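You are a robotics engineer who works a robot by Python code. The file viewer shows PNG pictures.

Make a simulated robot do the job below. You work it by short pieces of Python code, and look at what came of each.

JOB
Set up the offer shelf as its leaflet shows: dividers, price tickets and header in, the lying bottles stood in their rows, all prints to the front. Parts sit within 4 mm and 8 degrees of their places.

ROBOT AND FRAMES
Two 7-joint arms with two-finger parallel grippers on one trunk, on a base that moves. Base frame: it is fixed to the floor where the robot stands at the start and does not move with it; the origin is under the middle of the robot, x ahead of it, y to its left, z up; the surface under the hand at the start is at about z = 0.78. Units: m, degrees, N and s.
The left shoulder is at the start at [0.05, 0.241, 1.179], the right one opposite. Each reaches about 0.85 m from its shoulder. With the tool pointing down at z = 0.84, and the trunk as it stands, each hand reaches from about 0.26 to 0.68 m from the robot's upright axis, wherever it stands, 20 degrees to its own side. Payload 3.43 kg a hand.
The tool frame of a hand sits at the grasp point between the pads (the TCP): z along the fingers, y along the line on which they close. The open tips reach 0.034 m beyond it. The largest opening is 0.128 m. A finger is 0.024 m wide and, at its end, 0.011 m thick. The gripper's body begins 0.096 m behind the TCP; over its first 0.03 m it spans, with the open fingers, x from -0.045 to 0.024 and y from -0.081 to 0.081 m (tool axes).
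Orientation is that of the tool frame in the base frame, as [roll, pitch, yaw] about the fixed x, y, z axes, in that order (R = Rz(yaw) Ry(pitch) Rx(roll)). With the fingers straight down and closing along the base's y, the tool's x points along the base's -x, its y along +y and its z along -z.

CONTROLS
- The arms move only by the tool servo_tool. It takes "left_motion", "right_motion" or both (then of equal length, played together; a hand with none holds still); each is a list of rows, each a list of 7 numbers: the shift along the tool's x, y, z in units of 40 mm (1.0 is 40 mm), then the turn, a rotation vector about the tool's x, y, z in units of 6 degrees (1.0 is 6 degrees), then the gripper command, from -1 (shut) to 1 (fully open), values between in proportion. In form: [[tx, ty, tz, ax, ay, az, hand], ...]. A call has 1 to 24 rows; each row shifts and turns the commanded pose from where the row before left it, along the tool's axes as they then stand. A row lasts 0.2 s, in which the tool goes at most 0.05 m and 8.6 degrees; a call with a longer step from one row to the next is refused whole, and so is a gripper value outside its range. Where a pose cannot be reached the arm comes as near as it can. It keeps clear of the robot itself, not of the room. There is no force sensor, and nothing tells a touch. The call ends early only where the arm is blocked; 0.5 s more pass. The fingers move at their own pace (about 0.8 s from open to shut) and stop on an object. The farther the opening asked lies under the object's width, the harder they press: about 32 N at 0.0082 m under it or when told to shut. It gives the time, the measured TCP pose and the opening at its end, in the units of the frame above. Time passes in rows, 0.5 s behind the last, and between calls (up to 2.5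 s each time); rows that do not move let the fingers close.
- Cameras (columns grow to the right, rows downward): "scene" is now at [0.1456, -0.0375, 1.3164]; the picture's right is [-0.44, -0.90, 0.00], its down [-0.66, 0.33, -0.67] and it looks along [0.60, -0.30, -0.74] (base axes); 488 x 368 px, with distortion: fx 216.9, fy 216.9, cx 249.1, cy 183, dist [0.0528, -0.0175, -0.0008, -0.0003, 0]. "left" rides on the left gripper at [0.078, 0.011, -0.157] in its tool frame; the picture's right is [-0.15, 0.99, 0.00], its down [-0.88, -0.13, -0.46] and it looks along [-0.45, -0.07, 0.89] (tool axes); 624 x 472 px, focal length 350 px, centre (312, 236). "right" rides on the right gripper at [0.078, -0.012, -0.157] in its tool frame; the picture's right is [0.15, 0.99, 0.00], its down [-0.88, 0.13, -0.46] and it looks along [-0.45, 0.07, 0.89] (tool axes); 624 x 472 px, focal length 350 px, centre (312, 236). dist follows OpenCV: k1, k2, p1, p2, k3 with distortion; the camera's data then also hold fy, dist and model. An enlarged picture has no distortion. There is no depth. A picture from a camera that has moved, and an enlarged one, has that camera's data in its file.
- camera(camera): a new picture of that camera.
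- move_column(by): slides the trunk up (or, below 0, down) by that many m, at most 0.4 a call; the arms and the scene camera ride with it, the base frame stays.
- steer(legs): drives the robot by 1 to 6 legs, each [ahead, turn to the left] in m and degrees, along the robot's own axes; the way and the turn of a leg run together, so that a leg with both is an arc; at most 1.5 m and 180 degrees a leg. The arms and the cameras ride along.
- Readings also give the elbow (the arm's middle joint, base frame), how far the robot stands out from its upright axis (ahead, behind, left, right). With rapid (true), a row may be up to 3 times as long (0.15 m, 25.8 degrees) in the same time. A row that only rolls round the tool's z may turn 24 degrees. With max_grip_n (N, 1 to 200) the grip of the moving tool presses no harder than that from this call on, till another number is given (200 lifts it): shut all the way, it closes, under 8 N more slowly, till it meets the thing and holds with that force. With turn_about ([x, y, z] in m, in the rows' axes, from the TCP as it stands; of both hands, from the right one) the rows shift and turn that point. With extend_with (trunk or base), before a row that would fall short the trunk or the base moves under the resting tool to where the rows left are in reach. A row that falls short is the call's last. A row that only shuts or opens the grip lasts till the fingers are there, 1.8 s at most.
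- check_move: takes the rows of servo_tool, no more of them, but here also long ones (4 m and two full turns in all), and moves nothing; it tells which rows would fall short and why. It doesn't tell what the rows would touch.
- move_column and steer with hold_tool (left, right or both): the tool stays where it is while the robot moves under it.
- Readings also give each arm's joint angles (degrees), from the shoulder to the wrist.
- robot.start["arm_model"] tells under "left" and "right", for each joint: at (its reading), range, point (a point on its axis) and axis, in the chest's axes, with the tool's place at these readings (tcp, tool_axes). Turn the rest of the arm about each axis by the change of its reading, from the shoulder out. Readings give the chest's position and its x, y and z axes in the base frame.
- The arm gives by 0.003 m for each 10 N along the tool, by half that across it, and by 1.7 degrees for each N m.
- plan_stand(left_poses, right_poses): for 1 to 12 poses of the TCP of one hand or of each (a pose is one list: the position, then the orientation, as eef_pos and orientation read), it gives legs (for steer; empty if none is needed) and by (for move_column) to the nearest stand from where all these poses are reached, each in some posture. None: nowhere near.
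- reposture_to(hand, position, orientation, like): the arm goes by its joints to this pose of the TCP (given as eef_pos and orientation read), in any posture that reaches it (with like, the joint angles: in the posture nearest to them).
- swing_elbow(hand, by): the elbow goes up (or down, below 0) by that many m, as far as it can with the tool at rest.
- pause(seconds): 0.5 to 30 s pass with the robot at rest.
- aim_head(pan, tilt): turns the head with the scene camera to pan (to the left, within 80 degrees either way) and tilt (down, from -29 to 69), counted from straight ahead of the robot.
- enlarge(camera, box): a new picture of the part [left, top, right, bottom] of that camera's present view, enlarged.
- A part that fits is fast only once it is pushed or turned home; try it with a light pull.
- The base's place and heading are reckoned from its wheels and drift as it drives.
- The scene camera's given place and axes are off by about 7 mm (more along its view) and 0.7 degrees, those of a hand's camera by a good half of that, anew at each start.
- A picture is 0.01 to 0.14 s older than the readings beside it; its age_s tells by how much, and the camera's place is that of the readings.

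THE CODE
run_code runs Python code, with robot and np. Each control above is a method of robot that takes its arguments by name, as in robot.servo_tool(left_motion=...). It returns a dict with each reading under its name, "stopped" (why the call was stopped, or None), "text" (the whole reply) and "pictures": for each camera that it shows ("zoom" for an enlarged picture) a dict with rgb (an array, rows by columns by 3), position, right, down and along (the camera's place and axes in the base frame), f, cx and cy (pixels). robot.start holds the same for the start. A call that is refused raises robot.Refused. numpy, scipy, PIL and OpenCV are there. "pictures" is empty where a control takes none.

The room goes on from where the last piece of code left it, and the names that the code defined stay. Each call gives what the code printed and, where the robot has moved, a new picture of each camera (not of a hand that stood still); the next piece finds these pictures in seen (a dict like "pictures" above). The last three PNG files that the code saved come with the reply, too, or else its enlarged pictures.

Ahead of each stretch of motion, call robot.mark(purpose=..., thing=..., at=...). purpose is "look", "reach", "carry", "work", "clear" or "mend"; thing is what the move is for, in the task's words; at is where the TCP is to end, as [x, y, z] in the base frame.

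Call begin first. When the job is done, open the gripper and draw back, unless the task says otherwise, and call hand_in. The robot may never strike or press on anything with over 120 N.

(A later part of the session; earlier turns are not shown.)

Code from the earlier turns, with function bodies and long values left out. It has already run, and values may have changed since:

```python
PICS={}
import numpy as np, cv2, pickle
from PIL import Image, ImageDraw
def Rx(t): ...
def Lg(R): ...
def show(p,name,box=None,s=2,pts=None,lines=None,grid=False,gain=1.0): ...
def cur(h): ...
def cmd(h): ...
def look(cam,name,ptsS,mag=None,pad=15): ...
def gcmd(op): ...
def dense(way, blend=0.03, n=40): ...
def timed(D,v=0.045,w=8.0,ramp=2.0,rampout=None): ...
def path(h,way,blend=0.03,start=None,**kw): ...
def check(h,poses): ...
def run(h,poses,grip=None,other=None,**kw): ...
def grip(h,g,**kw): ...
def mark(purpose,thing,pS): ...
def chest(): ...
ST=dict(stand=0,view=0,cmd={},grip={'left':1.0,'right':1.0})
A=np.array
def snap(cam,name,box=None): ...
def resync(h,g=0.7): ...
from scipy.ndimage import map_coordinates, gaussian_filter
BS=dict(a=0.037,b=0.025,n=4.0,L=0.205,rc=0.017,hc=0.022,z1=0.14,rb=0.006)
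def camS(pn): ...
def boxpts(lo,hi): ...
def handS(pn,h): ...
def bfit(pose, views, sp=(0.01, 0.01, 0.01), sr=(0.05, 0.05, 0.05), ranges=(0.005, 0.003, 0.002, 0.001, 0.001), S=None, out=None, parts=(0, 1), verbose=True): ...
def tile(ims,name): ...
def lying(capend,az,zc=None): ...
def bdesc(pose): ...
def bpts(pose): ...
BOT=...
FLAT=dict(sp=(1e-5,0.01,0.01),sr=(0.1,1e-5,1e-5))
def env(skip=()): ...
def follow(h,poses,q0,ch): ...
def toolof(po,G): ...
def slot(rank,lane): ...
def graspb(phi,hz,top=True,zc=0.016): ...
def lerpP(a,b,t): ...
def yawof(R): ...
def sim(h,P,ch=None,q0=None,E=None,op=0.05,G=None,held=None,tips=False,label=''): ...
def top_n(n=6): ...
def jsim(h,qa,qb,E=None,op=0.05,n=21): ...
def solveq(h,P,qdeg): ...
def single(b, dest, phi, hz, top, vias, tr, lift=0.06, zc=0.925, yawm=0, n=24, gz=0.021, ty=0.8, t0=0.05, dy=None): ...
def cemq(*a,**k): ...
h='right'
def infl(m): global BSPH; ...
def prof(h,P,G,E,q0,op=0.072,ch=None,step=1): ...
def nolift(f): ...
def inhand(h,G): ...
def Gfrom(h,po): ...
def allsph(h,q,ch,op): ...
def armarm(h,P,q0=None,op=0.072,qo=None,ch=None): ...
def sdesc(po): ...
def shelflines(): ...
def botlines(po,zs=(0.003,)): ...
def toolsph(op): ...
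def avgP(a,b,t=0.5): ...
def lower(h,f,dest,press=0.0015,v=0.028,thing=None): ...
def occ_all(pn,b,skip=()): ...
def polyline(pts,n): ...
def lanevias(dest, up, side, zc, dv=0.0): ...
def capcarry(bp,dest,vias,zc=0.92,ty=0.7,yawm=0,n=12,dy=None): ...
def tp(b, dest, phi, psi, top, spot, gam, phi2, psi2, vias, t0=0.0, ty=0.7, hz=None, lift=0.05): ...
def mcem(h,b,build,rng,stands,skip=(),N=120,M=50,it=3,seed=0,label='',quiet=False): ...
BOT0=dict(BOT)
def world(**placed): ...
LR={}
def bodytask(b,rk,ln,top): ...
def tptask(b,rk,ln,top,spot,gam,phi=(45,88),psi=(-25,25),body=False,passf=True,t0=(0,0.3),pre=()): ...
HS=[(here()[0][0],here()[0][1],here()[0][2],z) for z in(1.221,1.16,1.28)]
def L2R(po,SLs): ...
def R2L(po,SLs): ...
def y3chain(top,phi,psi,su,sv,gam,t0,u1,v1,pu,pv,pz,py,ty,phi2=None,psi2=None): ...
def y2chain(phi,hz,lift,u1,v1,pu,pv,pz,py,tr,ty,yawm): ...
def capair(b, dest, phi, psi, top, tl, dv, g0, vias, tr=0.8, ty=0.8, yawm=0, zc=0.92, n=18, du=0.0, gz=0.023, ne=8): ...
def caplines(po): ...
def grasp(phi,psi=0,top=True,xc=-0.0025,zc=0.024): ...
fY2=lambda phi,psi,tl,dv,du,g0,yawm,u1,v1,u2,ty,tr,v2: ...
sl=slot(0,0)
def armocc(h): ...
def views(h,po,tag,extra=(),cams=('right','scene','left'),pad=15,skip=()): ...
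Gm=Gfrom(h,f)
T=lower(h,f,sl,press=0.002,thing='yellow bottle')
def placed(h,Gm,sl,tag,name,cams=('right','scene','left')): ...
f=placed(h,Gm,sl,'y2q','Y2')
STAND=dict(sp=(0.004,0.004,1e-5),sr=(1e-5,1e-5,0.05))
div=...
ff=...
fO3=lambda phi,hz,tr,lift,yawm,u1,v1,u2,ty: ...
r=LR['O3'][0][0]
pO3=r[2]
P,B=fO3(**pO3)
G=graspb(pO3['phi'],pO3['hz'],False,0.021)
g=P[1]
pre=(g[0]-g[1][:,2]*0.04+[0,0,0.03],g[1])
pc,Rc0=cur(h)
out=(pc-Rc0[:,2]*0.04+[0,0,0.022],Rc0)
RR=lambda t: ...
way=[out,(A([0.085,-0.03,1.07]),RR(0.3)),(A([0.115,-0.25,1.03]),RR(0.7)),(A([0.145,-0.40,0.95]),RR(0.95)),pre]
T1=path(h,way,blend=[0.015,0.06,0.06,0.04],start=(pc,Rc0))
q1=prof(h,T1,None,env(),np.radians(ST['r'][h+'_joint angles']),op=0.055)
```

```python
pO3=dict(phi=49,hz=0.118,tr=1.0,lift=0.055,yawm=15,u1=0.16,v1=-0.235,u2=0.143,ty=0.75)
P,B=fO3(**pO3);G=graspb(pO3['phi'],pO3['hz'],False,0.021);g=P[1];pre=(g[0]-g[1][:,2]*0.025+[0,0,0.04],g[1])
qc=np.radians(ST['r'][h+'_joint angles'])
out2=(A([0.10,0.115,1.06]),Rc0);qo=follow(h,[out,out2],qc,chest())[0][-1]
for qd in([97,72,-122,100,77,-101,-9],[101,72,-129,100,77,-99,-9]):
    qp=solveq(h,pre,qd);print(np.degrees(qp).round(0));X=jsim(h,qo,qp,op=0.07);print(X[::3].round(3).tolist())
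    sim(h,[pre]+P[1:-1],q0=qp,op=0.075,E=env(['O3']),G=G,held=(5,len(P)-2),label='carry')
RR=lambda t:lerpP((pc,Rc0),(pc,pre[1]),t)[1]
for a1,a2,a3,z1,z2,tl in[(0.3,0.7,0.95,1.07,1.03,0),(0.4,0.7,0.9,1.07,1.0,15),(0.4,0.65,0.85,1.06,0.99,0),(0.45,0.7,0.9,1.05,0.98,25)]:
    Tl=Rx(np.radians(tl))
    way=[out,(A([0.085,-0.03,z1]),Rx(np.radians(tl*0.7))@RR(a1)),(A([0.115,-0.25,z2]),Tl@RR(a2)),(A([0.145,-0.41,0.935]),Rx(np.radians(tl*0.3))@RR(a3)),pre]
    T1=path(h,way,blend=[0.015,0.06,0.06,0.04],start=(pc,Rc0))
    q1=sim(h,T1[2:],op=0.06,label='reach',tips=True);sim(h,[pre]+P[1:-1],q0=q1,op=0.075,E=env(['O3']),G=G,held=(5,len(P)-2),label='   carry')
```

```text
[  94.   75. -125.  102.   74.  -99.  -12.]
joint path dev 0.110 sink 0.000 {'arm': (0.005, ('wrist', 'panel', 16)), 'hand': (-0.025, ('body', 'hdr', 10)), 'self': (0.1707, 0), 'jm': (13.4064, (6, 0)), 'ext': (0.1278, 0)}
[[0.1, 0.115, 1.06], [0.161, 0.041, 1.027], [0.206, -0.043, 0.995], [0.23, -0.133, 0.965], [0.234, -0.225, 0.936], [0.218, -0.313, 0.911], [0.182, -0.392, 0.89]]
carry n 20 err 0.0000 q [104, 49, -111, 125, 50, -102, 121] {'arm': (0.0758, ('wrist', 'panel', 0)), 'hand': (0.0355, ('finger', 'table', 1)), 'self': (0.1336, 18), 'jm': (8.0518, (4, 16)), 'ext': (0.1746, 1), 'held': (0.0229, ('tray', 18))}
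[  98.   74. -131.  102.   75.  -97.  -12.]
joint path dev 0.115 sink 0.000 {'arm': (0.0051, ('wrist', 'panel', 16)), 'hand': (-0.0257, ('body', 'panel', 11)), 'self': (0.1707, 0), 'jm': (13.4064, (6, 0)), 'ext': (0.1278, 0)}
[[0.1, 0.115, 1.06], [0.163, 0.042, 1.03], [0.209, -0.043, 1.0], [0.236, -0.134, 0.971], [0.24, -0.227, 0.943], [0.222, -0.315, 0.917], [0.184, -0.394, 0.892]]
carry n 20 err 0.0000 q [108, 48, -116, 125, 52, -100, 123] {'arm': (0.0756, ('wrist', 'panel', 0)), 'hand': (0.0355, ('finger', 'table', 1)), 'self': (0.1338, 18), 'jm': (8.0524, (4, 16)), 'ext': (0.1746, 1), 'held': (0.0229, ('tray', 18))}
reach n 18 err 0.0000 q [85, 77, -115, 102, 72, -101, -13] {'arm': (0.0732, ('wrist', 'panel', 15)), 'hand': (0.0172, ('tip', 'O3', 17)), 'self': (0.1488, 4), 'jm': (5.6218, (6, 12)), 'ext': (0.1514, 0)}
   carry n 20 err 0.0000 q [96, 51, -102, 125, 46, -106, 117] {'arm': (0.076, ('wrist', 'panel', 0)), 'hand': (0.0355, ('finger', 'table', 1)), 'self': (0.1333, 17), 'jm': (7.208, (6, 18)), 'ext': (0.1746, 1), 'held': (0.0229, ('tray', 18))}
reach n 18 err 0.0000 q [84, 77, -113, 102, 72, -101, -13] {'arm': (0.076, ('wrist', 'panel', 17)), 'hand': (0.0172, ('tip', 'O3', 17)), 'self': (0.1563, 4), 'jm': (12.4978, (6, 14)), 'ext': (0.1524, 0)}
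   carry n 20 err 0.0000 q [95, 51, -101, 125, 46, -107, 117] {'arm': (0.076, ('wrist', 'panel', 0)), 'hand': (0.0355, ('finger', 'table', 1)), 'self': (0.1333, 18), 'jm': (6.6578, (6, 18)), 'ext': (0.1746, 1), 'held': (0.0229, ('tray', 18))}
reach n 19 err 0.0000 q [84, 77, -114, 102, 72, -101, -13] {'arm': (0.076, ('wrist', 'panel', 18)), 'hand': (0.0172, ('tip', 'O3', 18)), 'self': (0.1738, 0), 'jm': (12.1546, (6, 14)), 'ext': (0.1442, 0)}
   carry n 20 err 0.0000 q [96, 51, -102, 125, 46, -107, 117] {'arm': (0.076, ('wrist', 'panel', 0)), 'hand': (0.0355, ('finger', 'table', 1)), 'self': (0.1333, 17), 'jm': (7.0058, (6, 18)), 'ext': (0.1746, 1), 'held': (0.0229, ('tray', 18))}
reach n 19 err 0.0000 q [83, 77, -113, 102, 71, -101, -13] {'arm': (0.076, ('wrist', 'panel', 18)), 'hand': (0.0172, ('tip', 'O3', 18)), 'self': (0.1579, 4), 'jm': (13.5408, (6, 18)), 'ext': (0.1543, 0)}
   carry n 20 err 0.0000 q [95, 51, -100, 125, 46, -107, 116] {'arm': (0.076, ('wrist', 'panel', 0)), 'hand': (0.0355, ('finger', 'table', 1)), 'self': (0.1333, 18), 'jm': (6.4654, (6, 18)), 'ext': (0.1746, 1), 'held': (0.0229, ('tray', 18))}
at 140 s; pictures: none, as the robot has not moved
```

```python
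a1,a2,a3,z1,z2=0.4,0.65,0.85,1.06,0.99
way=[out,(A([0.085,-0.03,z1]),RR(a1)),(A([0.115,-0.25,z2]),RR(a2)),(A([0.145,-0.41,0.935]),RR(a3)),pre]
T1=path(h,way,blend=[0.015,0.06,0.06,0.04],start=(pc,Rc0));sim(h,T1[2:],op=0.06,tips=True);sim(h,T1[10:],q0=follow(h,T1[:10],qc,chest())[0][-1],op=0.1,tips=True)
c=check(h,T1);print(c,armarm(h,T1));assert 'every row' in c
mark('clear','yellow bottle',out[0])
grip(h,gcmd(0.05))
mark('reach','orange bottle',pre[0])
run(h,T1,[gcmd(0.05)]*8+[gcmd(0.098)]*(len(T1)-8))
snap('right','o3r');look('scene','o3s',bpts(BOT['O3']),pad=20)
f=bfit(BOT['O3'],{'o3r':handS('o3r','right')},out='a',**FLAT);print(bdesc(BOT['O3']),'\n',bdesc(f))
def checkshelf(names,cams=('scene','left'),tag='ck',out='b'):
    ims=[]
    for c in cams:
        pn=tag+c[0];look(c,pn,np.vstack([bpts(BOT[n]) for n in names]),pad=8);cp=camS(pn)['position']
        for n in names:
            s_=slot(*WHERE[n]);me=s_[0]
            o=div+handS(pn,'left')+handS(pn,'right')+[bpts(b) for k,b in BOT.items() if k!=n and np.linalg.norm(b[0]-cp)<np.linalg.norm(me-cp)]
            try:
                ff=bfit(s_,{pn:o},ranges=(0.004,0.002,0.001,0.001),verbose=False,**STAND);print(c,n,((ff[0]-s_[0])*1000)[:2].round(1),'yaw',round(yawof(ff[1]),1),'sd',(bfit.sd[:2]*1000).round(1))
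            except Exception as e: print(c,n,'n/a')
        ims.append(show(pn,None,s=1.25 if c!='scene' else 1.6,gain=1.4,lines=shelflines()[:3]+[l for n in names for l in botlines(slot(*WHERE[n]),zs=())]))
    tile(ims,out)
WHERE=dict(G2=(0,1),Y2=(0,0));checkshelf(['G2','Y2'])
```

```text
n 19 err 0.0000 q [84, 77, -114, 102, 72, -101, -13] {'arm': (0.076, ('wrist', 'panel', 18)), 'hand': (0.0172, ('tip', 'O3', 18)), 'self': (0.1738, 0), 'jm': (12.1546, (6, 14)), 'ext': (0.1442, 0)}
 n 11 err 0.0000 q [84, 77, -114, 102, 72, -101, -13] {'arm': (0.076, ('wrist', 'panel', 10)), 'hand': (0.0235, ('tip', 'O3', 10)), 'self': (0.1861, 0), 'jm': (12.1437, (6, 6)), 'ext': (0.1974, 10)}
every row is in reach (0.09, 'wrist', 'tip', 2)
right t=141.7 S [0.1436 0.1237 1.0154] err mm [ 2.1 -0.7  0.1] deg [ 0.07 -0.2  -0.33] open 0.0504 q [88.3, 9.7, -106.4, 75.2, 31.1, -93.0, 110.1] elbow [ 0.02 -0.19  1.21] chest [-0.0381, -0.4882, 1.22]
right t=146.4 S [ 0.1476 -0.4371  0.8765] err mm [-0.9  1.2 -1.8] deg [ 0.2   0.15 -0.13] open 0.0986 q [83.2, 77.1, -113.4, 102.6, 71.5, -100.9, -13.1] elbow [ 0.07 -0.53  1.2 ] chest [-0.0372, -0.4861, 1.2221]
fit n 93 med mm 0.33 d mm [ 0.   1.9 -0.2] deg [ 1.1 -0.  -0. ]
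bottom [ 0.1469 -0.5865  0.8036] capend [ 0.149  -0.39    0.8036] az 89.4 elev 0.00 
 bottom [ 0.1431 -0.5866  0.8036] capend [ 0.1489 -0.3902  0.8036] az 88.3 elev 0.00
scene G2 [0.7 0. ] yaw 0.6 sd [0.7 0.5]
scene Y2 [3.7 1.8] yaw 0.9 sd [0.7 0.5]
left G2 [ 0.1 -0.2] yaw 0.3 sd [0.5 0.3]
left Y2 [2.9 0.4] yaw 0.1 sd [0.4 0.2]
at 146 s; pictures: scene, right, a.png, b.png
```

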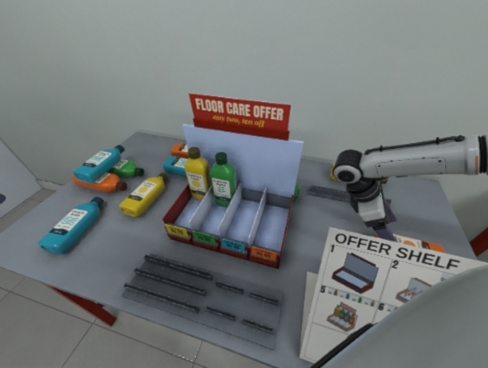

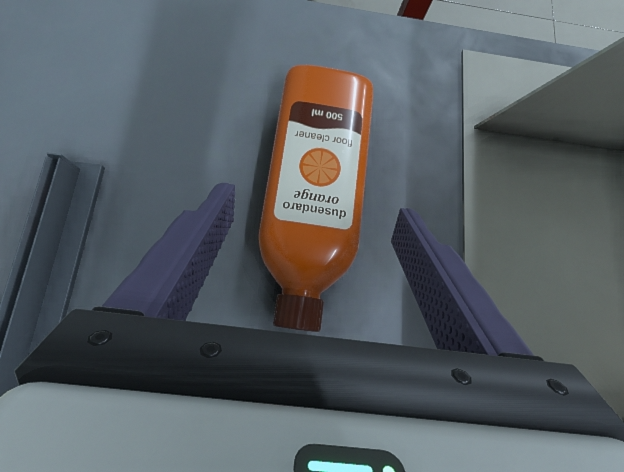

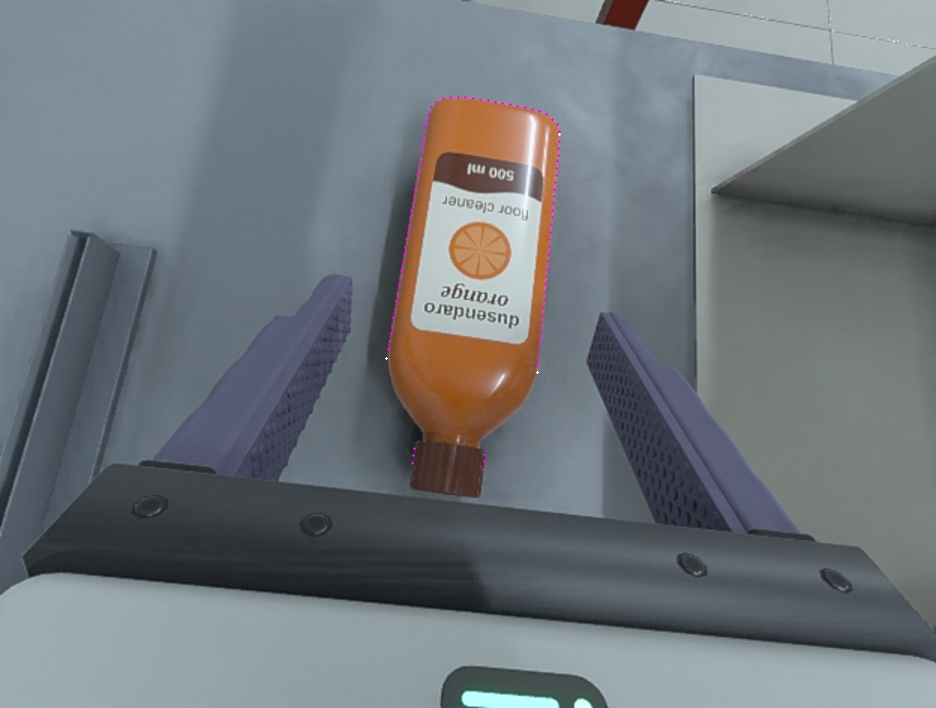

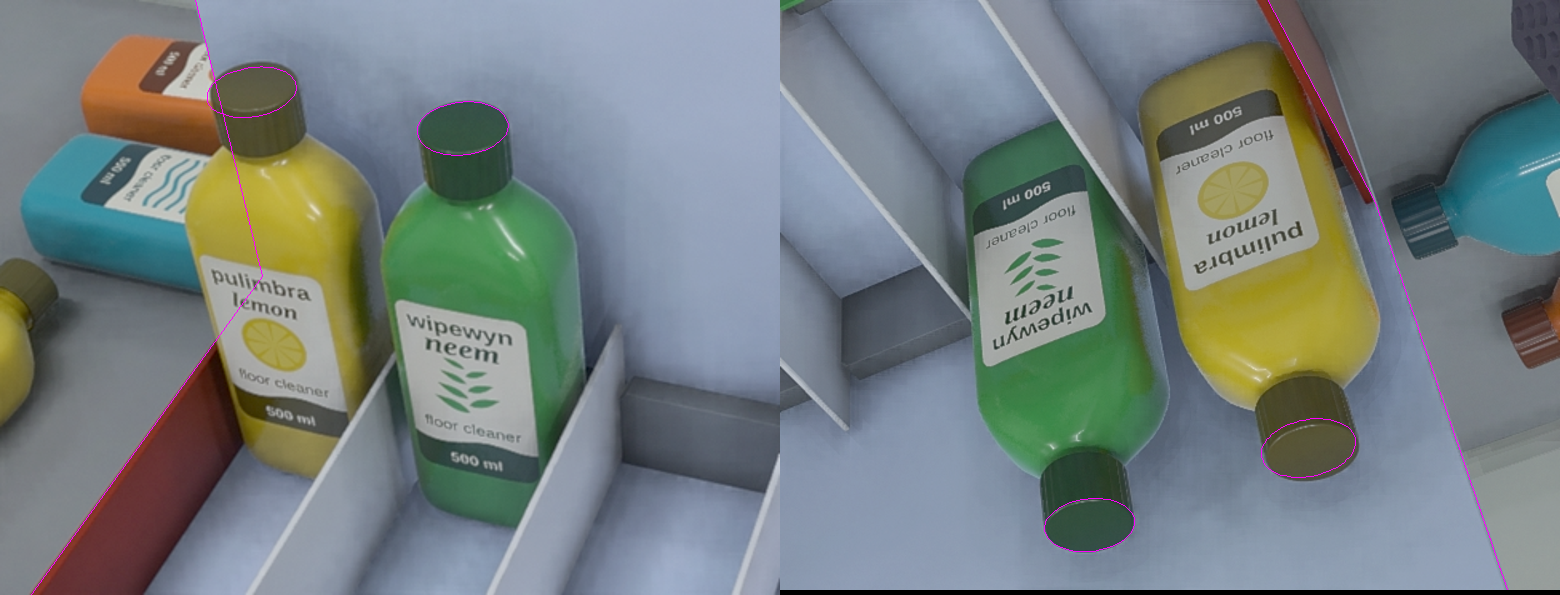

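```python
print([(k,PICS[k]['cam'],PICS[k]['view'],round(PICS[k]['f'])) for k in PICS if not k.startswith('_')])
```

```text
[('s_scene', 'scene', 'h26', 217), ('s_right', 'right', 'r0', 350), ('s_left', 'left', 'l0', 350), ('l1', 'left', 'l0', 950), ('l2', 'left', 'l0', 752), ('l3', 'left', 'l0', 752), ('h62', 'scene', 'h62', 217), ('h62_r', 'scene', 'h62', 1179), ('h62_shelf', 'scene', 'h62', 479), ('h62_rack', 'scene', 'h62', 633), ('r1', 'scene', 'S42', 901), ('r2', 'right', 'r0', 781), ('r_p1', 'right', 'r0', 2093), ('r_p2', 'right', 'r0', 2093), ('l_p1', 'left', 'l0', 1560), ('h62_a', 'scene', 'h62', 1339), ('h62_b', 'scene', 'h62', 1322), ('h62_c', 'scene', 'h62', 1332), ('h62_d', 'scene', 'h62', 1314), ('h62_e', 'scene', 'h62', 1330), ('h62_f', 'scene', 'h62', 1309), ('h30', 'scene', 'h30', 217), ('h30_top', 'scene', 'h30', 616), ('h30_low', 'scene', 'h30', 616), ('h30_r', 'scene', 'h30', 780), ('l_b1', 'left', 'l0', 1366), ('l_b2', 'left', 'l0', 1214), ('h30_l', 'scene', 'h30', 503), ('l_f1', 'left', 'l0', 1366), ('l_f2', 'left', 'l0', 1366), ('h30_fr', 'scene', 'h30', 753), ('r_base', 'right', 'r0', 827), ('r_f1', 'right', 'r0', 1366), ('r_f2', 'right', 'r0', 1366), ('r_t', 'right', 'r0', 1457), ('r_d', 'right', 'r0', 1282), ('r_c', 'right', 'r0', 1282), ('l_t', 'left', 'l0', 1681), ('l_d', 'left', 'l0', 1900), ('l_c', 'left', 'l0', 1817), ('h30_a', 'scene', 'h30', 1183), ('h30_b', 'scene', 'h30', 1005), ('h30_c', 'scene', 'h30', 969), ('h30_hl', 'scene', 'h30', 1778), ('h30_hr', 'scene', 'h30', 1797), ('a1', 'right', 'R2', 1282), ('a2', 'right', 'R2', 950), ('a3', 'right', 'R2', 1093), ('b1', 'right', 'R3', 575), ('c1', 'right', 'R4', 1093), ('c2', 'scene', 'S4', 1313), ('c3', 'right', 'R4', 728), ('d1', 'right', 'R5', 1093), ('d2', 'scene', 'S5', 1313), ('d3',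 'scene', 'S6', 1313), ('d4', 'right', 'R6', 1093), ('d4b', 'right', 'R6', 1366), ('d5', 'right', 'R7', 1093), ('d5b', 'right', 'R7', 1366), ('d6', 'scene', 'S7', 1313), ('d7', 'scene', 'S8', 1313), ('e1', 'right', 'R11', 1093), ('e2', 'scene', 'S11', 1306), ('e3', 'scene', 'S12', 1094), ('body1', 'right', 'R14', 350), ('f1', 'right', 'R15', 1093), ('f2', 'scene', 'S15', 1327), ('f3', 'scene', 'S16', 1098), ('g0', 'scene', 'S16', 837), ('g1', 'right', 'R18', 1093), ('h1', 'right', 'R19', 1214), ('h2', 'scene', 'S19', 1308), ('tmp', 'scene', 'S33', 1310), ('t0', 'scene', 'S20', 1330), ('t1', 'scene', 'S21', 1330), ('i1', 'right', 'R24', 1214), ('i2', 'scene', 'S24', 1306), ('j1', 'right', 'R28', 1214), ('j2', 'scene', 'S28', 1317), ('k1', 'right', 'R32', 1214), ('k2', 'scene', 'S32', 1310), ('hd0', 'scene', 'S33', 1337), ('lf', 'scene', 'S33', 1040), ('chk1', 'scene', 'S35', 765), ('room', 'right', 'R35', 973), ('room0', 'right', 'R35', 350), ('room1', 'left', 'L35', 350), ('m1', 'right', 'R37', 810), ('m2', 'left', 'L37', 874), ('m3', 'scene', 'S37', 508), ('m4', 'scene', 'S37', 766), ('m5', 'right', 'R37', 1401), ('m6', 'left', 'L37', 827), ('n2', 'left', 'L38', 860), ('n3', 'scene', 'S38', 498), ('o2', 'right', 'R38', 1653), ('g3', 'right', 'R38', 1033), ('p1', 'right', 'R39', 908), ('p2', 'scene', 'S39', 1126), ('p3', 'right', 'R39', 635), ('p4', 'right', 'R39', 973), ('p5', 'right', 'R39', 827), ('q0', 'right', 'R40', 350), ('q1', 'right', 'R40', 683), ('q2', 'scene', 'S41', 1094), ('q3', 'scene', 'S41', 1089), ('q4', 'right', 'R41', 501), ('q5', 'right', 'R41', 1272), ('q6', 'left', 'L41', 1401), ('q7', 'right', 'R41', 752), ('now', 'scene', 'S42', 217), ('g2r', 'right', 'R44', 350), ('g2s', 'scene', 'S44', 713), ('hdr_done', 'scene', 'S44', 851), ('g2r2', 'right',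 'R46', 350), ('g2s2', 'scene', 'S46', 700), ('l0', 'left', 'L46', 350), ('g2pr', 'right', 'R47', 350), ('g2ps', 'scene', 'S47', 703), ('g2pl', 'left', 'L47', 1027), ('g2qr', 'right', 'R48', 350), ('g2qs', 'scene', 'S48', 762), ('g2ql', 'left', 'L48', 1150), ('L1', 'left', 'L48', 350), ('S1', 'scene', 'S48', 217), ('zB1', 'left', 'L48', 938), ('zY1', 'left', 'L48', 1341), ('zO1', 'left', 'L48', 1292), ('zG1', 'left', 'L48', 1410), ('zB3', 'left', 'L48', 1208), ('zB2', 'left', 'L48', 1806), ('zO2', 'left', 'L48', 1900), ('y2r', 'right', 'R50', 350), ('y2s', 'scene', 'S50', 920), ('chk', 'scene', 'S50', 1063), ('y2z', 'right', 'R50', 1214), ('y2z2', 'right', 'R50', 1214), ('y2g', 'right', 'R51', 350), ('y2lr', 'right', 'R52', 350), ('y2ls', 'scene', 'S52', 709), ('y2pr', 'right', 'R53', 350), ('y2ps', 'scene', 'S53', 851), ('y2pl', 'left', 'L53', 1150), ('y2qr', 'right', 'R54', 350), ('y2qs', 'scene', 'S54', 952), ('y2ql', 'left', 'L54', 1325), ('y2zl', 'left', 'L54', 2093), ('y2zc', 'left', 'L54', 2093), ('o3r', 'right', 'R56', 350), ('o3s', 'scene', 'S56', 856), ('cks', 'scene', 'S56', 1046), ('ckl', 'left', 'L56', 1302)]
at 146 s; pictures: none, as the robot has not moved
```

```python
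tile([show(n,None,s=1.3,gain=1.2) for n in['r_p1','r_p2']],'a');tile([show(n,None,s=1.3,gain=1.2) for n in['l_p1','r2']],'b');tile([show(n,None,s=1.5,gain=1.2) for n in['lf','h62_r']],'c')
```

```text
at 146 s; pictures: a.png, b.png, c.png
```

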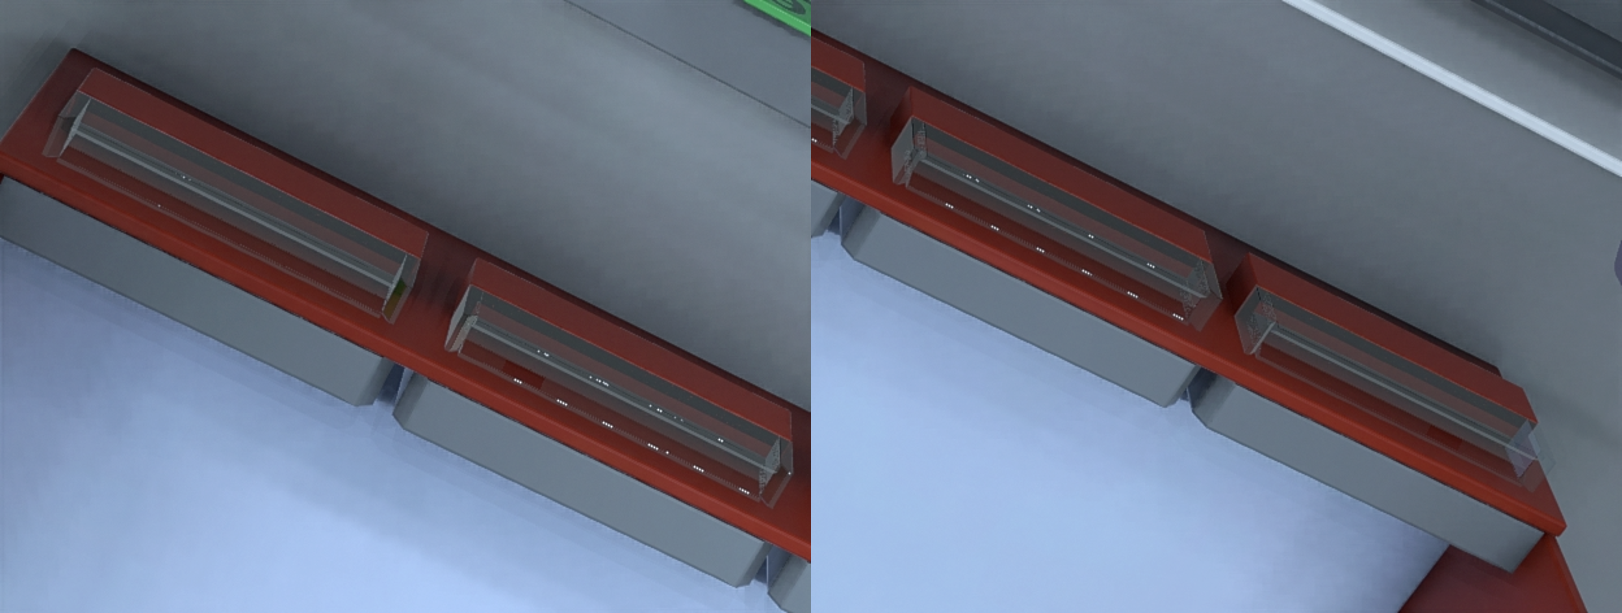

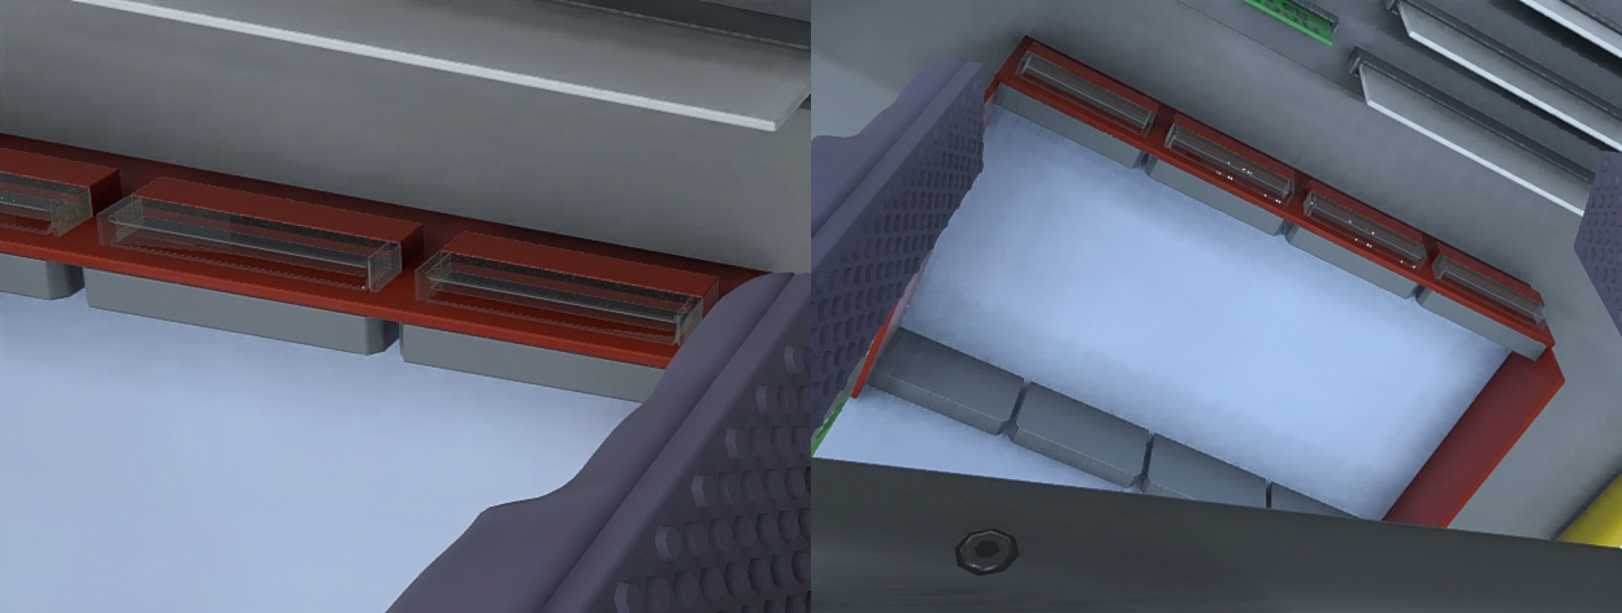

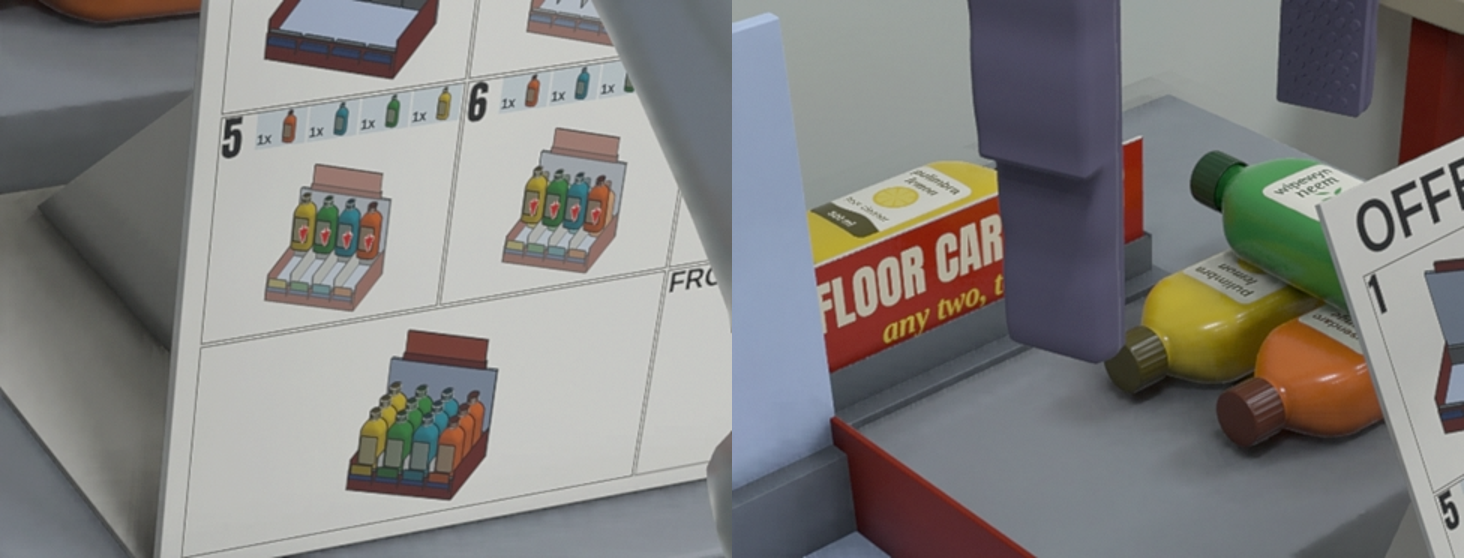

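```python
ns=['h62_a','h62_b','h62_c','h62_d','h62_e','h62_f']
tile([show(n,None,s=1.1,gain=1.1) for n in ns[:3]],'a');tile([show(n,None,s=1.1,gain=1.1) for n in ns[3:]],'b')
p=look('left','lfl',[[-0.15,-0.55,0.82],[-0.15,-0.62,0.82]],mag=5);show('lfl','c',s=1.5,gain=1.2)
```

```text
at 146 s; pictures: a.png, b.png, c.png
```

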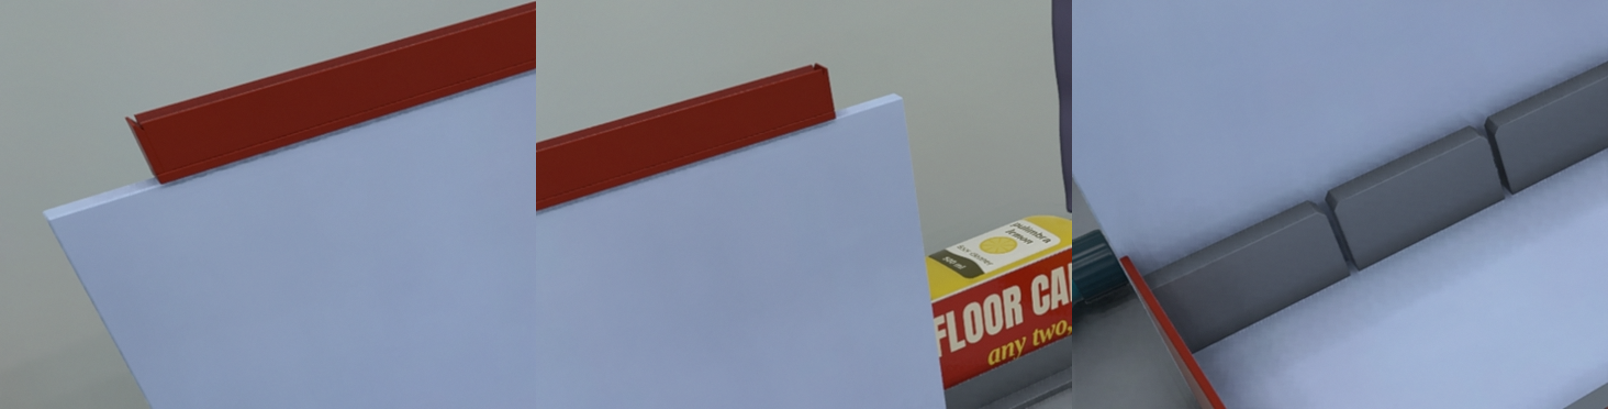

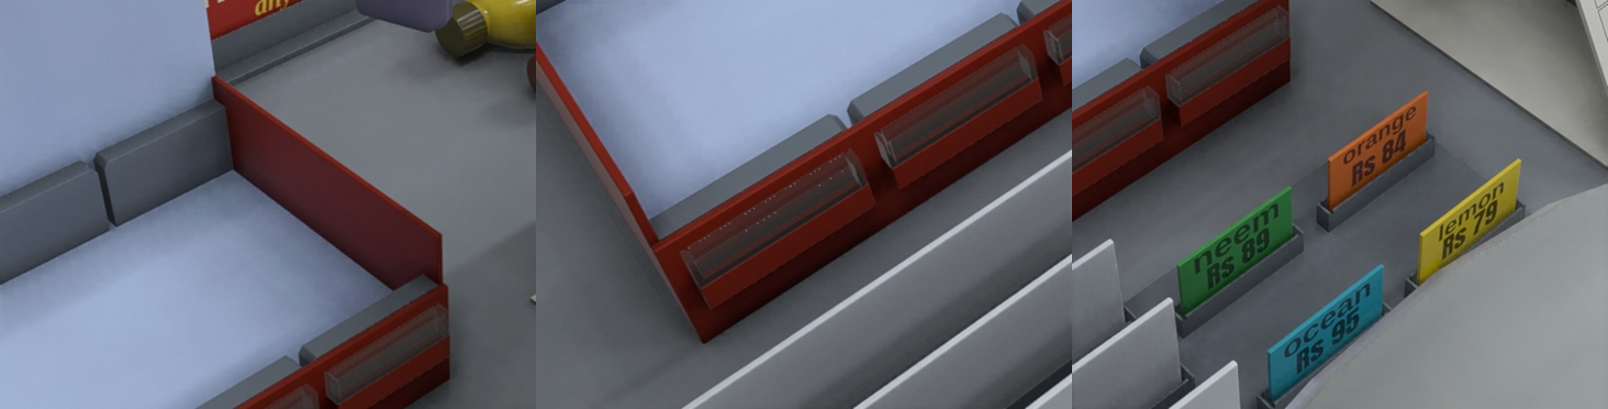

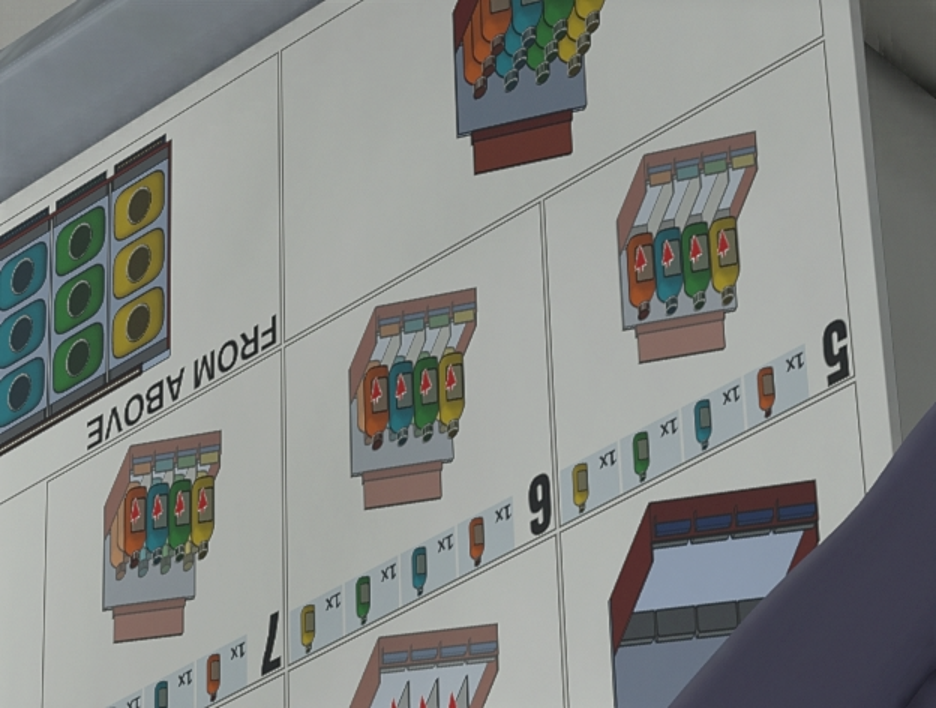

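```python
ims=[snap('left','lfa%d'%i,[0,215,104,215+79])['rgb'].astype(float) for i in range(1)]
show('lfa0','a',s=2,gain=1.2);print(PICS['lfl']['cx'],PICS['lfl']['cy'],PICS['lfl']['f'])
```

```text
1550.1 114.3 1740.4
at 146 s; pictures: a.png
```

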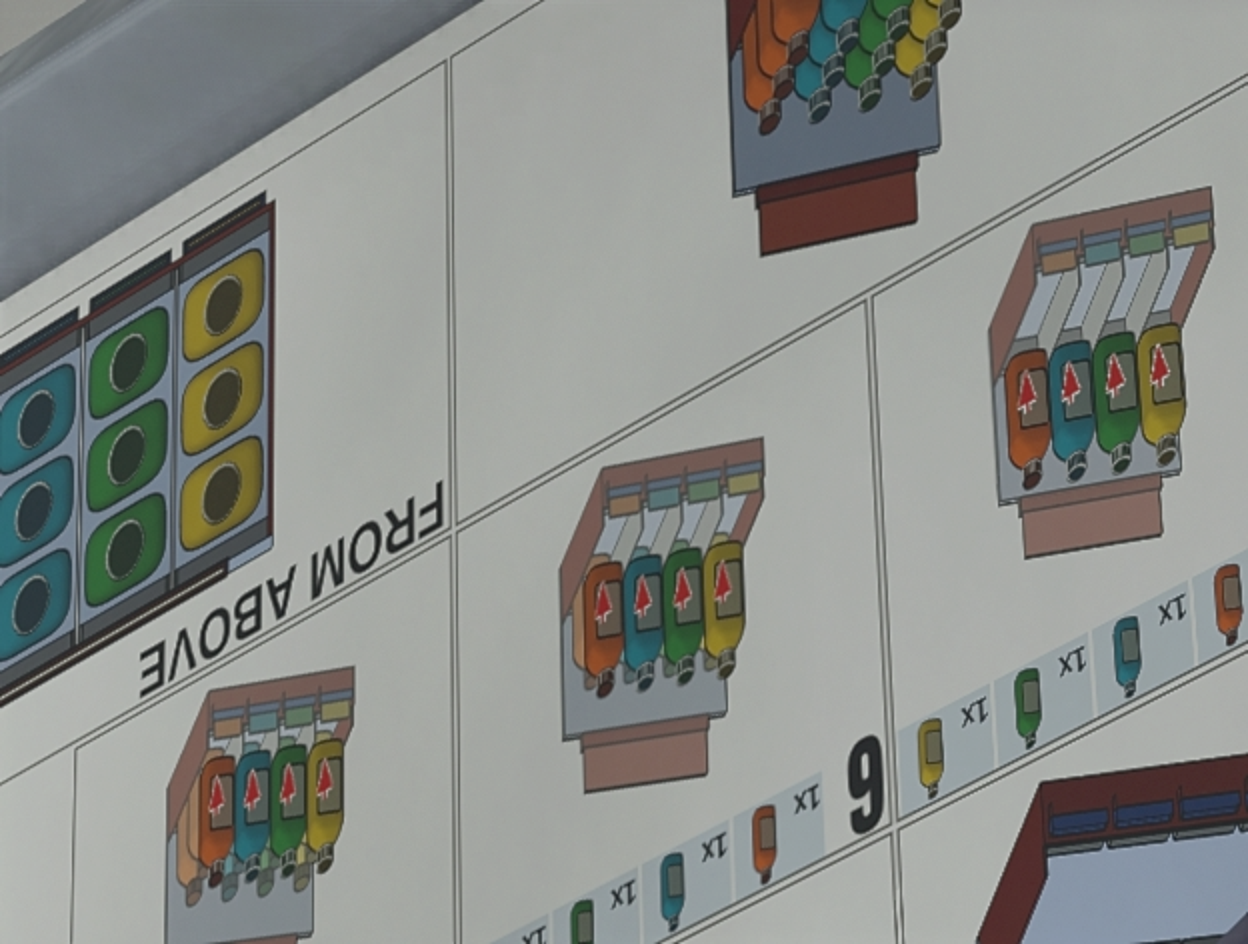

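```python
im=PICS['lfa0']['rgb'];
# centres of the caps by fitting ellipses to the dark discs
g_=cv2.cvtColor(im,cv2.COLOR_RGB2GRAY).astype(float)
guess={(2,0):(223,305),(1,0):(222,399),(0,0):(220,494),(2,1):(128,362),(1,1):(126,456),(0,1):(124,550),(2,2):(36,418),(1,2):(33,511),(0,2):(30,604)}
from scipy.ndimage import label as lbl,center_of_mass
C_={}
for k,(x,y) in guess.items():
    x/=2;y/=2;t=np.linspace(0,2*np.pi,48,endpoint=False)
    def cost(p): 
        e=lambda s:map_coordinates(g_,[p[1]+s*(p[3]*np.sin(t)+p[4]*np.cos(t)),p[0]+s*p[2]*np.cos(t)],order=1)
        return -(e(1.0)-0.5*e(0.85)-0.5*e(1.1)).mean()
    from scipy.optimize import minimize
    best=min((minimize(cost,[x-0.5+dx,y-0.5+dy,9.5,14.5,-4],method='Nelder-Mead',options=dict(initial_simplex=A([x-0.5+dx,y-0.5+dy,9.5,14.5,-4])+np.r_[np.zeros((1,5)),np.eye(5)*0.7])) for dx in(-0.5,0.5) for dy in(-0.5,0.5)),key=lambda r:r.fun);C_[k]=best.x[:2]
src_=A([[0.1595-0.0567*r,(1.5-l)*0.085] for r,l in C_]);H_,_=cv2.findHomography(src_,A(list(C_.values())))
print((cv2.perspectiveTransform(src_[None],H_)[0]-A(list(C_.values()))).round(2).tolist())
uu=np.arange(0.225,-0.02,-0.00025);vv=np.arange(0.185,-0.06,-0.00025);UU,VV=np.meshgrid(uu,vv,indexing='ij');q=cv2.perspectiveTransform(np.stack([UU,VV],-1).reshape(1,-1,2),H_)[0].reshape(*UU.shape,2).astype(np.float32)
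O=cv2.remap(im,q[...,0],q[...,1],cv2.INTER_CUBIC);O=(255*(O/255.)**0.7).astype(np.uint8);I=Image.fromarray(O);d=ImageDraw.Draw(I)
for u in(0,0.0039,0.0155,0.1898,0.2015,0.2092): y=(0.225-u)/0.00025;d.line([(0,y),(60,y)],fill=(255,0,255));d.line([(330,y),(370,y)],fill=(255,0,255));d.line([(660,y),(700,y)],fill=(255,0,255))
for v in(0.1722,0.1683,0.085,0): x=(0.185-v)/0.00025;d.line([(x,350),(x,400)],fill=(255,0,255))
I.save('a.png')
```

```text
[[0.12, -0.05], [-0.1, 0.23], [0.06, -0.44], [-0.37, -0.07], [0.22, 0.31], [-0.01, 0.28], [0.12, -0.14], [0.13, -0.04], [-0.17, -0.09]]
at 146 s; pictures: a.png
```

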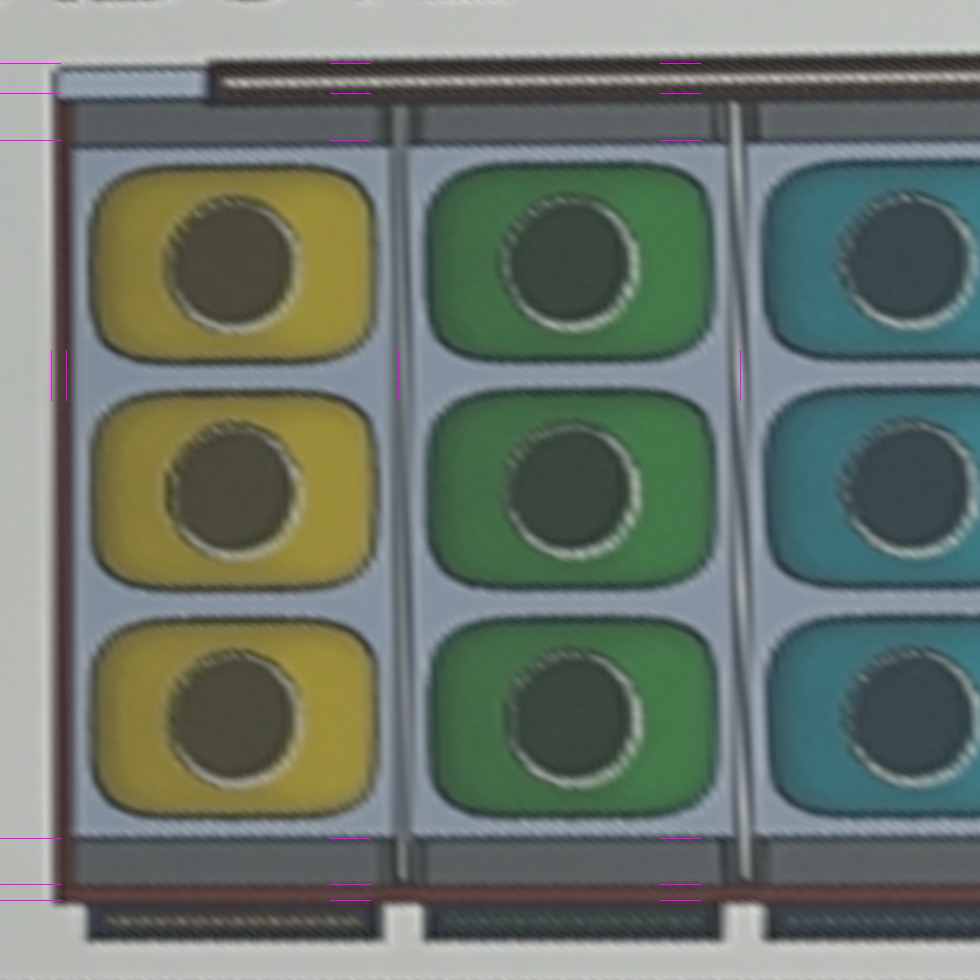

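```python
def slot(rank,lane): return A([0.1598-0.057*rank,(1.5-lane)*0.085,0.8196]),np.eye(3)
BOT['Y2']=(A([0.1625,0.1283,0.8196]),np.eye(3));BOT0['Y2']=BOT['Y2']
BOT['O3']=lying((0.1489,-0.3902),88.4)
P,B=fO3(**pO3);g=P[1];resync(h,1.0)
T=path(h,[(g[0]-g[1][:,2]*0.012+[0,0,0.012],g[1]),g],blend=0.01,v=0.03)
mark('reach','orange bottle',g[0])
run(h,T+[g],[gcmd(0.095)]*len(T)+[-1])
op=ST['tool'][h][2];assert 0.066<op<0.074,op
sl=slot(0,3);prei=(sl[0]+[-0.001,0,0.087],sl[1])
way=P[2:-3]+[toolof((prei[0]+[-0.006,-0.012,0.01],prei[1]),G),toolof(prei,G)]
T=timed(dense([cmd(h)]+way,blend=0.01,n=6),v=0.04,w=7.5,rampout=2.5)
print(len(T));prof(h,T,G,env(['O3']),np.radians(ST['r'][h+'_joint angles']));c=check(h,T);print(c,armarm(h,T))
```

```text
right t=148.6 S [ 0.1464 -0.4555  0.8198] err mm [-0.7 -0.6  0.3] deg [-0.   -0.15  0.13] open 0.0702 q [75.5, 74.1, -115.5, 96.6, 69.7, -91.5, -11.5] elbow [ 0.07 -0.52  1.19] chest [-0.037, -0.486, 1.2221]
22
0 [ 0.147 -0.455  0.829] hand  18 tip    table  held   9 table  tilt 90 arm  81 jm 22 [77, 75, -115, 97, 70, -93, -12]
1 [ 0.147 -0.455  0.859] hand  47 tip    table  held  38 table  tilt 89 arm  88 jm 18 [80, 79, -114, 102, 70, -97, -14]
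2 [ 0.148 -0.436  0.891] hand  79 tip    table  held  63 table  tilt 86 arm  88 jm 14 [84, 81, -110, 104, 73, -101, -14]
3 [ 0.151 -0.414  0.912] hand  89 body   leaf4  held  73 table  tilt 81 arm  87 jm 13 [87, 81, -107, 104, 78, -102, -12]
4 [ 0.152 -0.398  0.927] hand  86 box    panel  held  75 leaf0  tilt 76 arm  95 jm 13 [89, 82, -105, 103, 82, -102, -9]
5 [ 0.154 -0.385  0.94 ] hand  83 box    panel  held  70 leaf0  tilt 72 arm 102 jm 14 [91, 84, -103, 103, 85, -101, -5]
6 [ 0.154 -0.373  0.951] hand  85 box    panel  held  67 leaf0  tilt 67 arm 103 jm 15 [93, 85, -101, 103, 88, -100, 0]
7 [ 0.155 -0.361  0.962] hand  91 box    panel  held  65 leaf1  tilt 63 arm 103 jm 17 [94, 87, -100, 104, 90, -98, 5]
8 [ 0.155 -0.351  0.973] hand  99 box    panel  held  61 leaf1  tilt 58 arm 104 jm 19 [95, 89, -98, 106, 91, -96, 11]
9 [ 0.155 -0.34   0.982] hand 100 body   panel  held  59 leaf1  tilt 54 arm 104 jm 21 [96, 91, -97, 109, 91, -94, 18]
10 [ 0.155 -0.33   0.992] hand  98 body   panel  held  58 leaf1  tilt 49 arm 103 jm 23 [97, 92, -96, 112, 90, -92, 25]
11 [ 0.154 -0.319  1.002] hand  97 body   panel  held  60 leaf1  tilt 45 arm 103 jm 25 [98, 94, -95, 116, 88, -90, 33]
12 [ 0.153 -0.307  1.011] hand  98 body   panel  held  65 leaf1  tilt 40 arm 102 jm 24 [99, 94, -94, 120, 86, -88, 42]
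13 [ 0.152 -0.295  1.021] hand  88 tip    panel  held  71 leaf1  tilt 35 arm 103 jm 20 [100, 94, -94, 124, 82, -87, 51]
14 [ 0.151 -0.281  1.032] hand  74 tip    panel  held  70 panel  tilt 30 arm 104 jm 16 [100, 93, -93, 128, 77, -87, 62]
15 [ 0.15  -0.266  1.043] hand  59 tip    panel  held  57 panel  tilt 25 arm 106 jm 13 [101, 90, -93, 131, 72, -89, 72]
16 [ 0.149 -0.248  1.056] hand  43 tip    panel  held  42 panel  tilt 19 arm 109 jm 10 [101, 86, -92, 134, 66, -92, 83]
17 [ 0.144 -0.224  1.064] hand  32 tip    panel  held  26 panel  tilt 12 arm 112 jm  8 [100, 78, -93, 136, 59, -97, 95]
18 [ 0.134 -0.19   1.063] hand  37 tip    panel  held  26 panel  tilt  6 arm 115 jm  8 [98, 67, -96, 136, 53, -105, 108]
19 [ 0.134 -0.153  1.054] hand  34 tip    panel  held  25 tray   tilt  1 arm 113 jm  7 [96, 56, -98, 131, 48, -108, 115]
20 [ 0.14  -0.133  1.043] hand  27 tip    panel  held  14 tray   tilt  0 arm 111 jm  7 [94, 53, -100, 127, 45, -108, 116]
21 [ 0.143 -0.128  1.038] hand  25 tip    panel  held  10 tray   tilt  0 arm 110 jm  8 [93, 52, -100, 125, 44, -107, 116]
err 6.501237872001358e-07
every row is in reach (0.253, 'wrist', 'tip', 21)
at 149 s; pictures: scene, right
```

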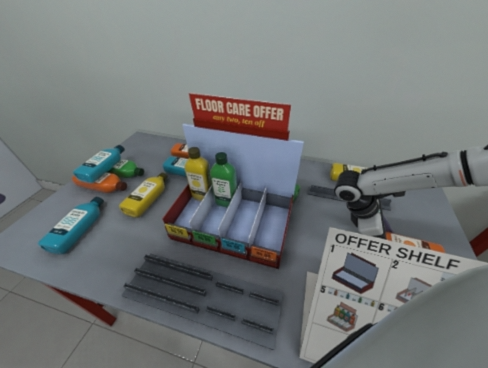

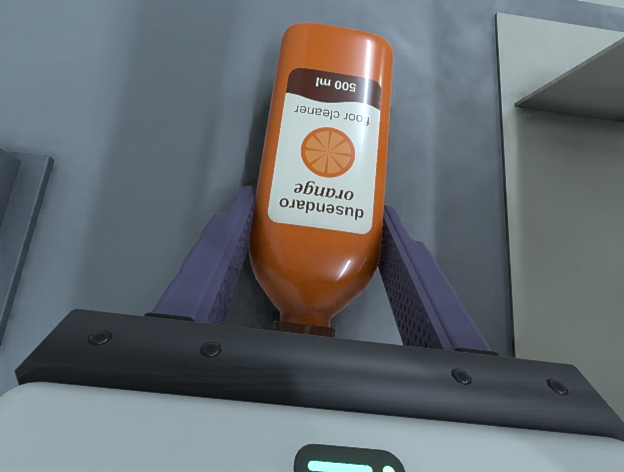

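```python
mark('carry','orange bottle',toolof(sl,G)[0])
run(h,T,-1)
po=inhand(h,G);V=views(h,po,'o3p',skip=['O3'])
f=bfit(po,V,sp=(0.004,0.002,0.002),sr=(0.015,0.04,0.03),ranges=(0.004,0.003,0.002,0.001,0.001),out='a');print(sdesc(po),'\n',sdesc(f),bfit.sd.round(4))
show('o3pl','b',s=1.5,gain=1.4,lines=shelflines()+botlines(f));show('o3pr','c',s=1.5,gain=1.5,lines=shelflines()+botlines(slot(0,1)))
```

```text
right t=153.6 S [ 0.1431 -0.129   1.0383] err mm [ 0.2 -1.5 -0.1] deg [-0.   0.4  0.2] open 0.0702 q [96.6, 51.4, -102.7, 125.3, 46.5, -105.8, 117.0] elbow [ 0.1  -0.4   1.24] chest [-0.0366, -0.4865, 1.2202]
fit n 176 med mm 0.28 d mm [ 1.8  0.3 -0.9] deg [ 0.05  1.2  -0.36]
bottom [ 0.158  -0.129   0.9064] rot(u,v,z) deg [-0.   0.4  0.2] 
 bottom [ 0.1577 -0.1285  0.9056] rot(u,v,z) deg [ 0.05  1.6  -0.16] [0.0008 0.0004 0.0007 0.0062 0.0138 0.0207]
at 154 s; pictures: scene, right, a.png, b.png, c.png
```

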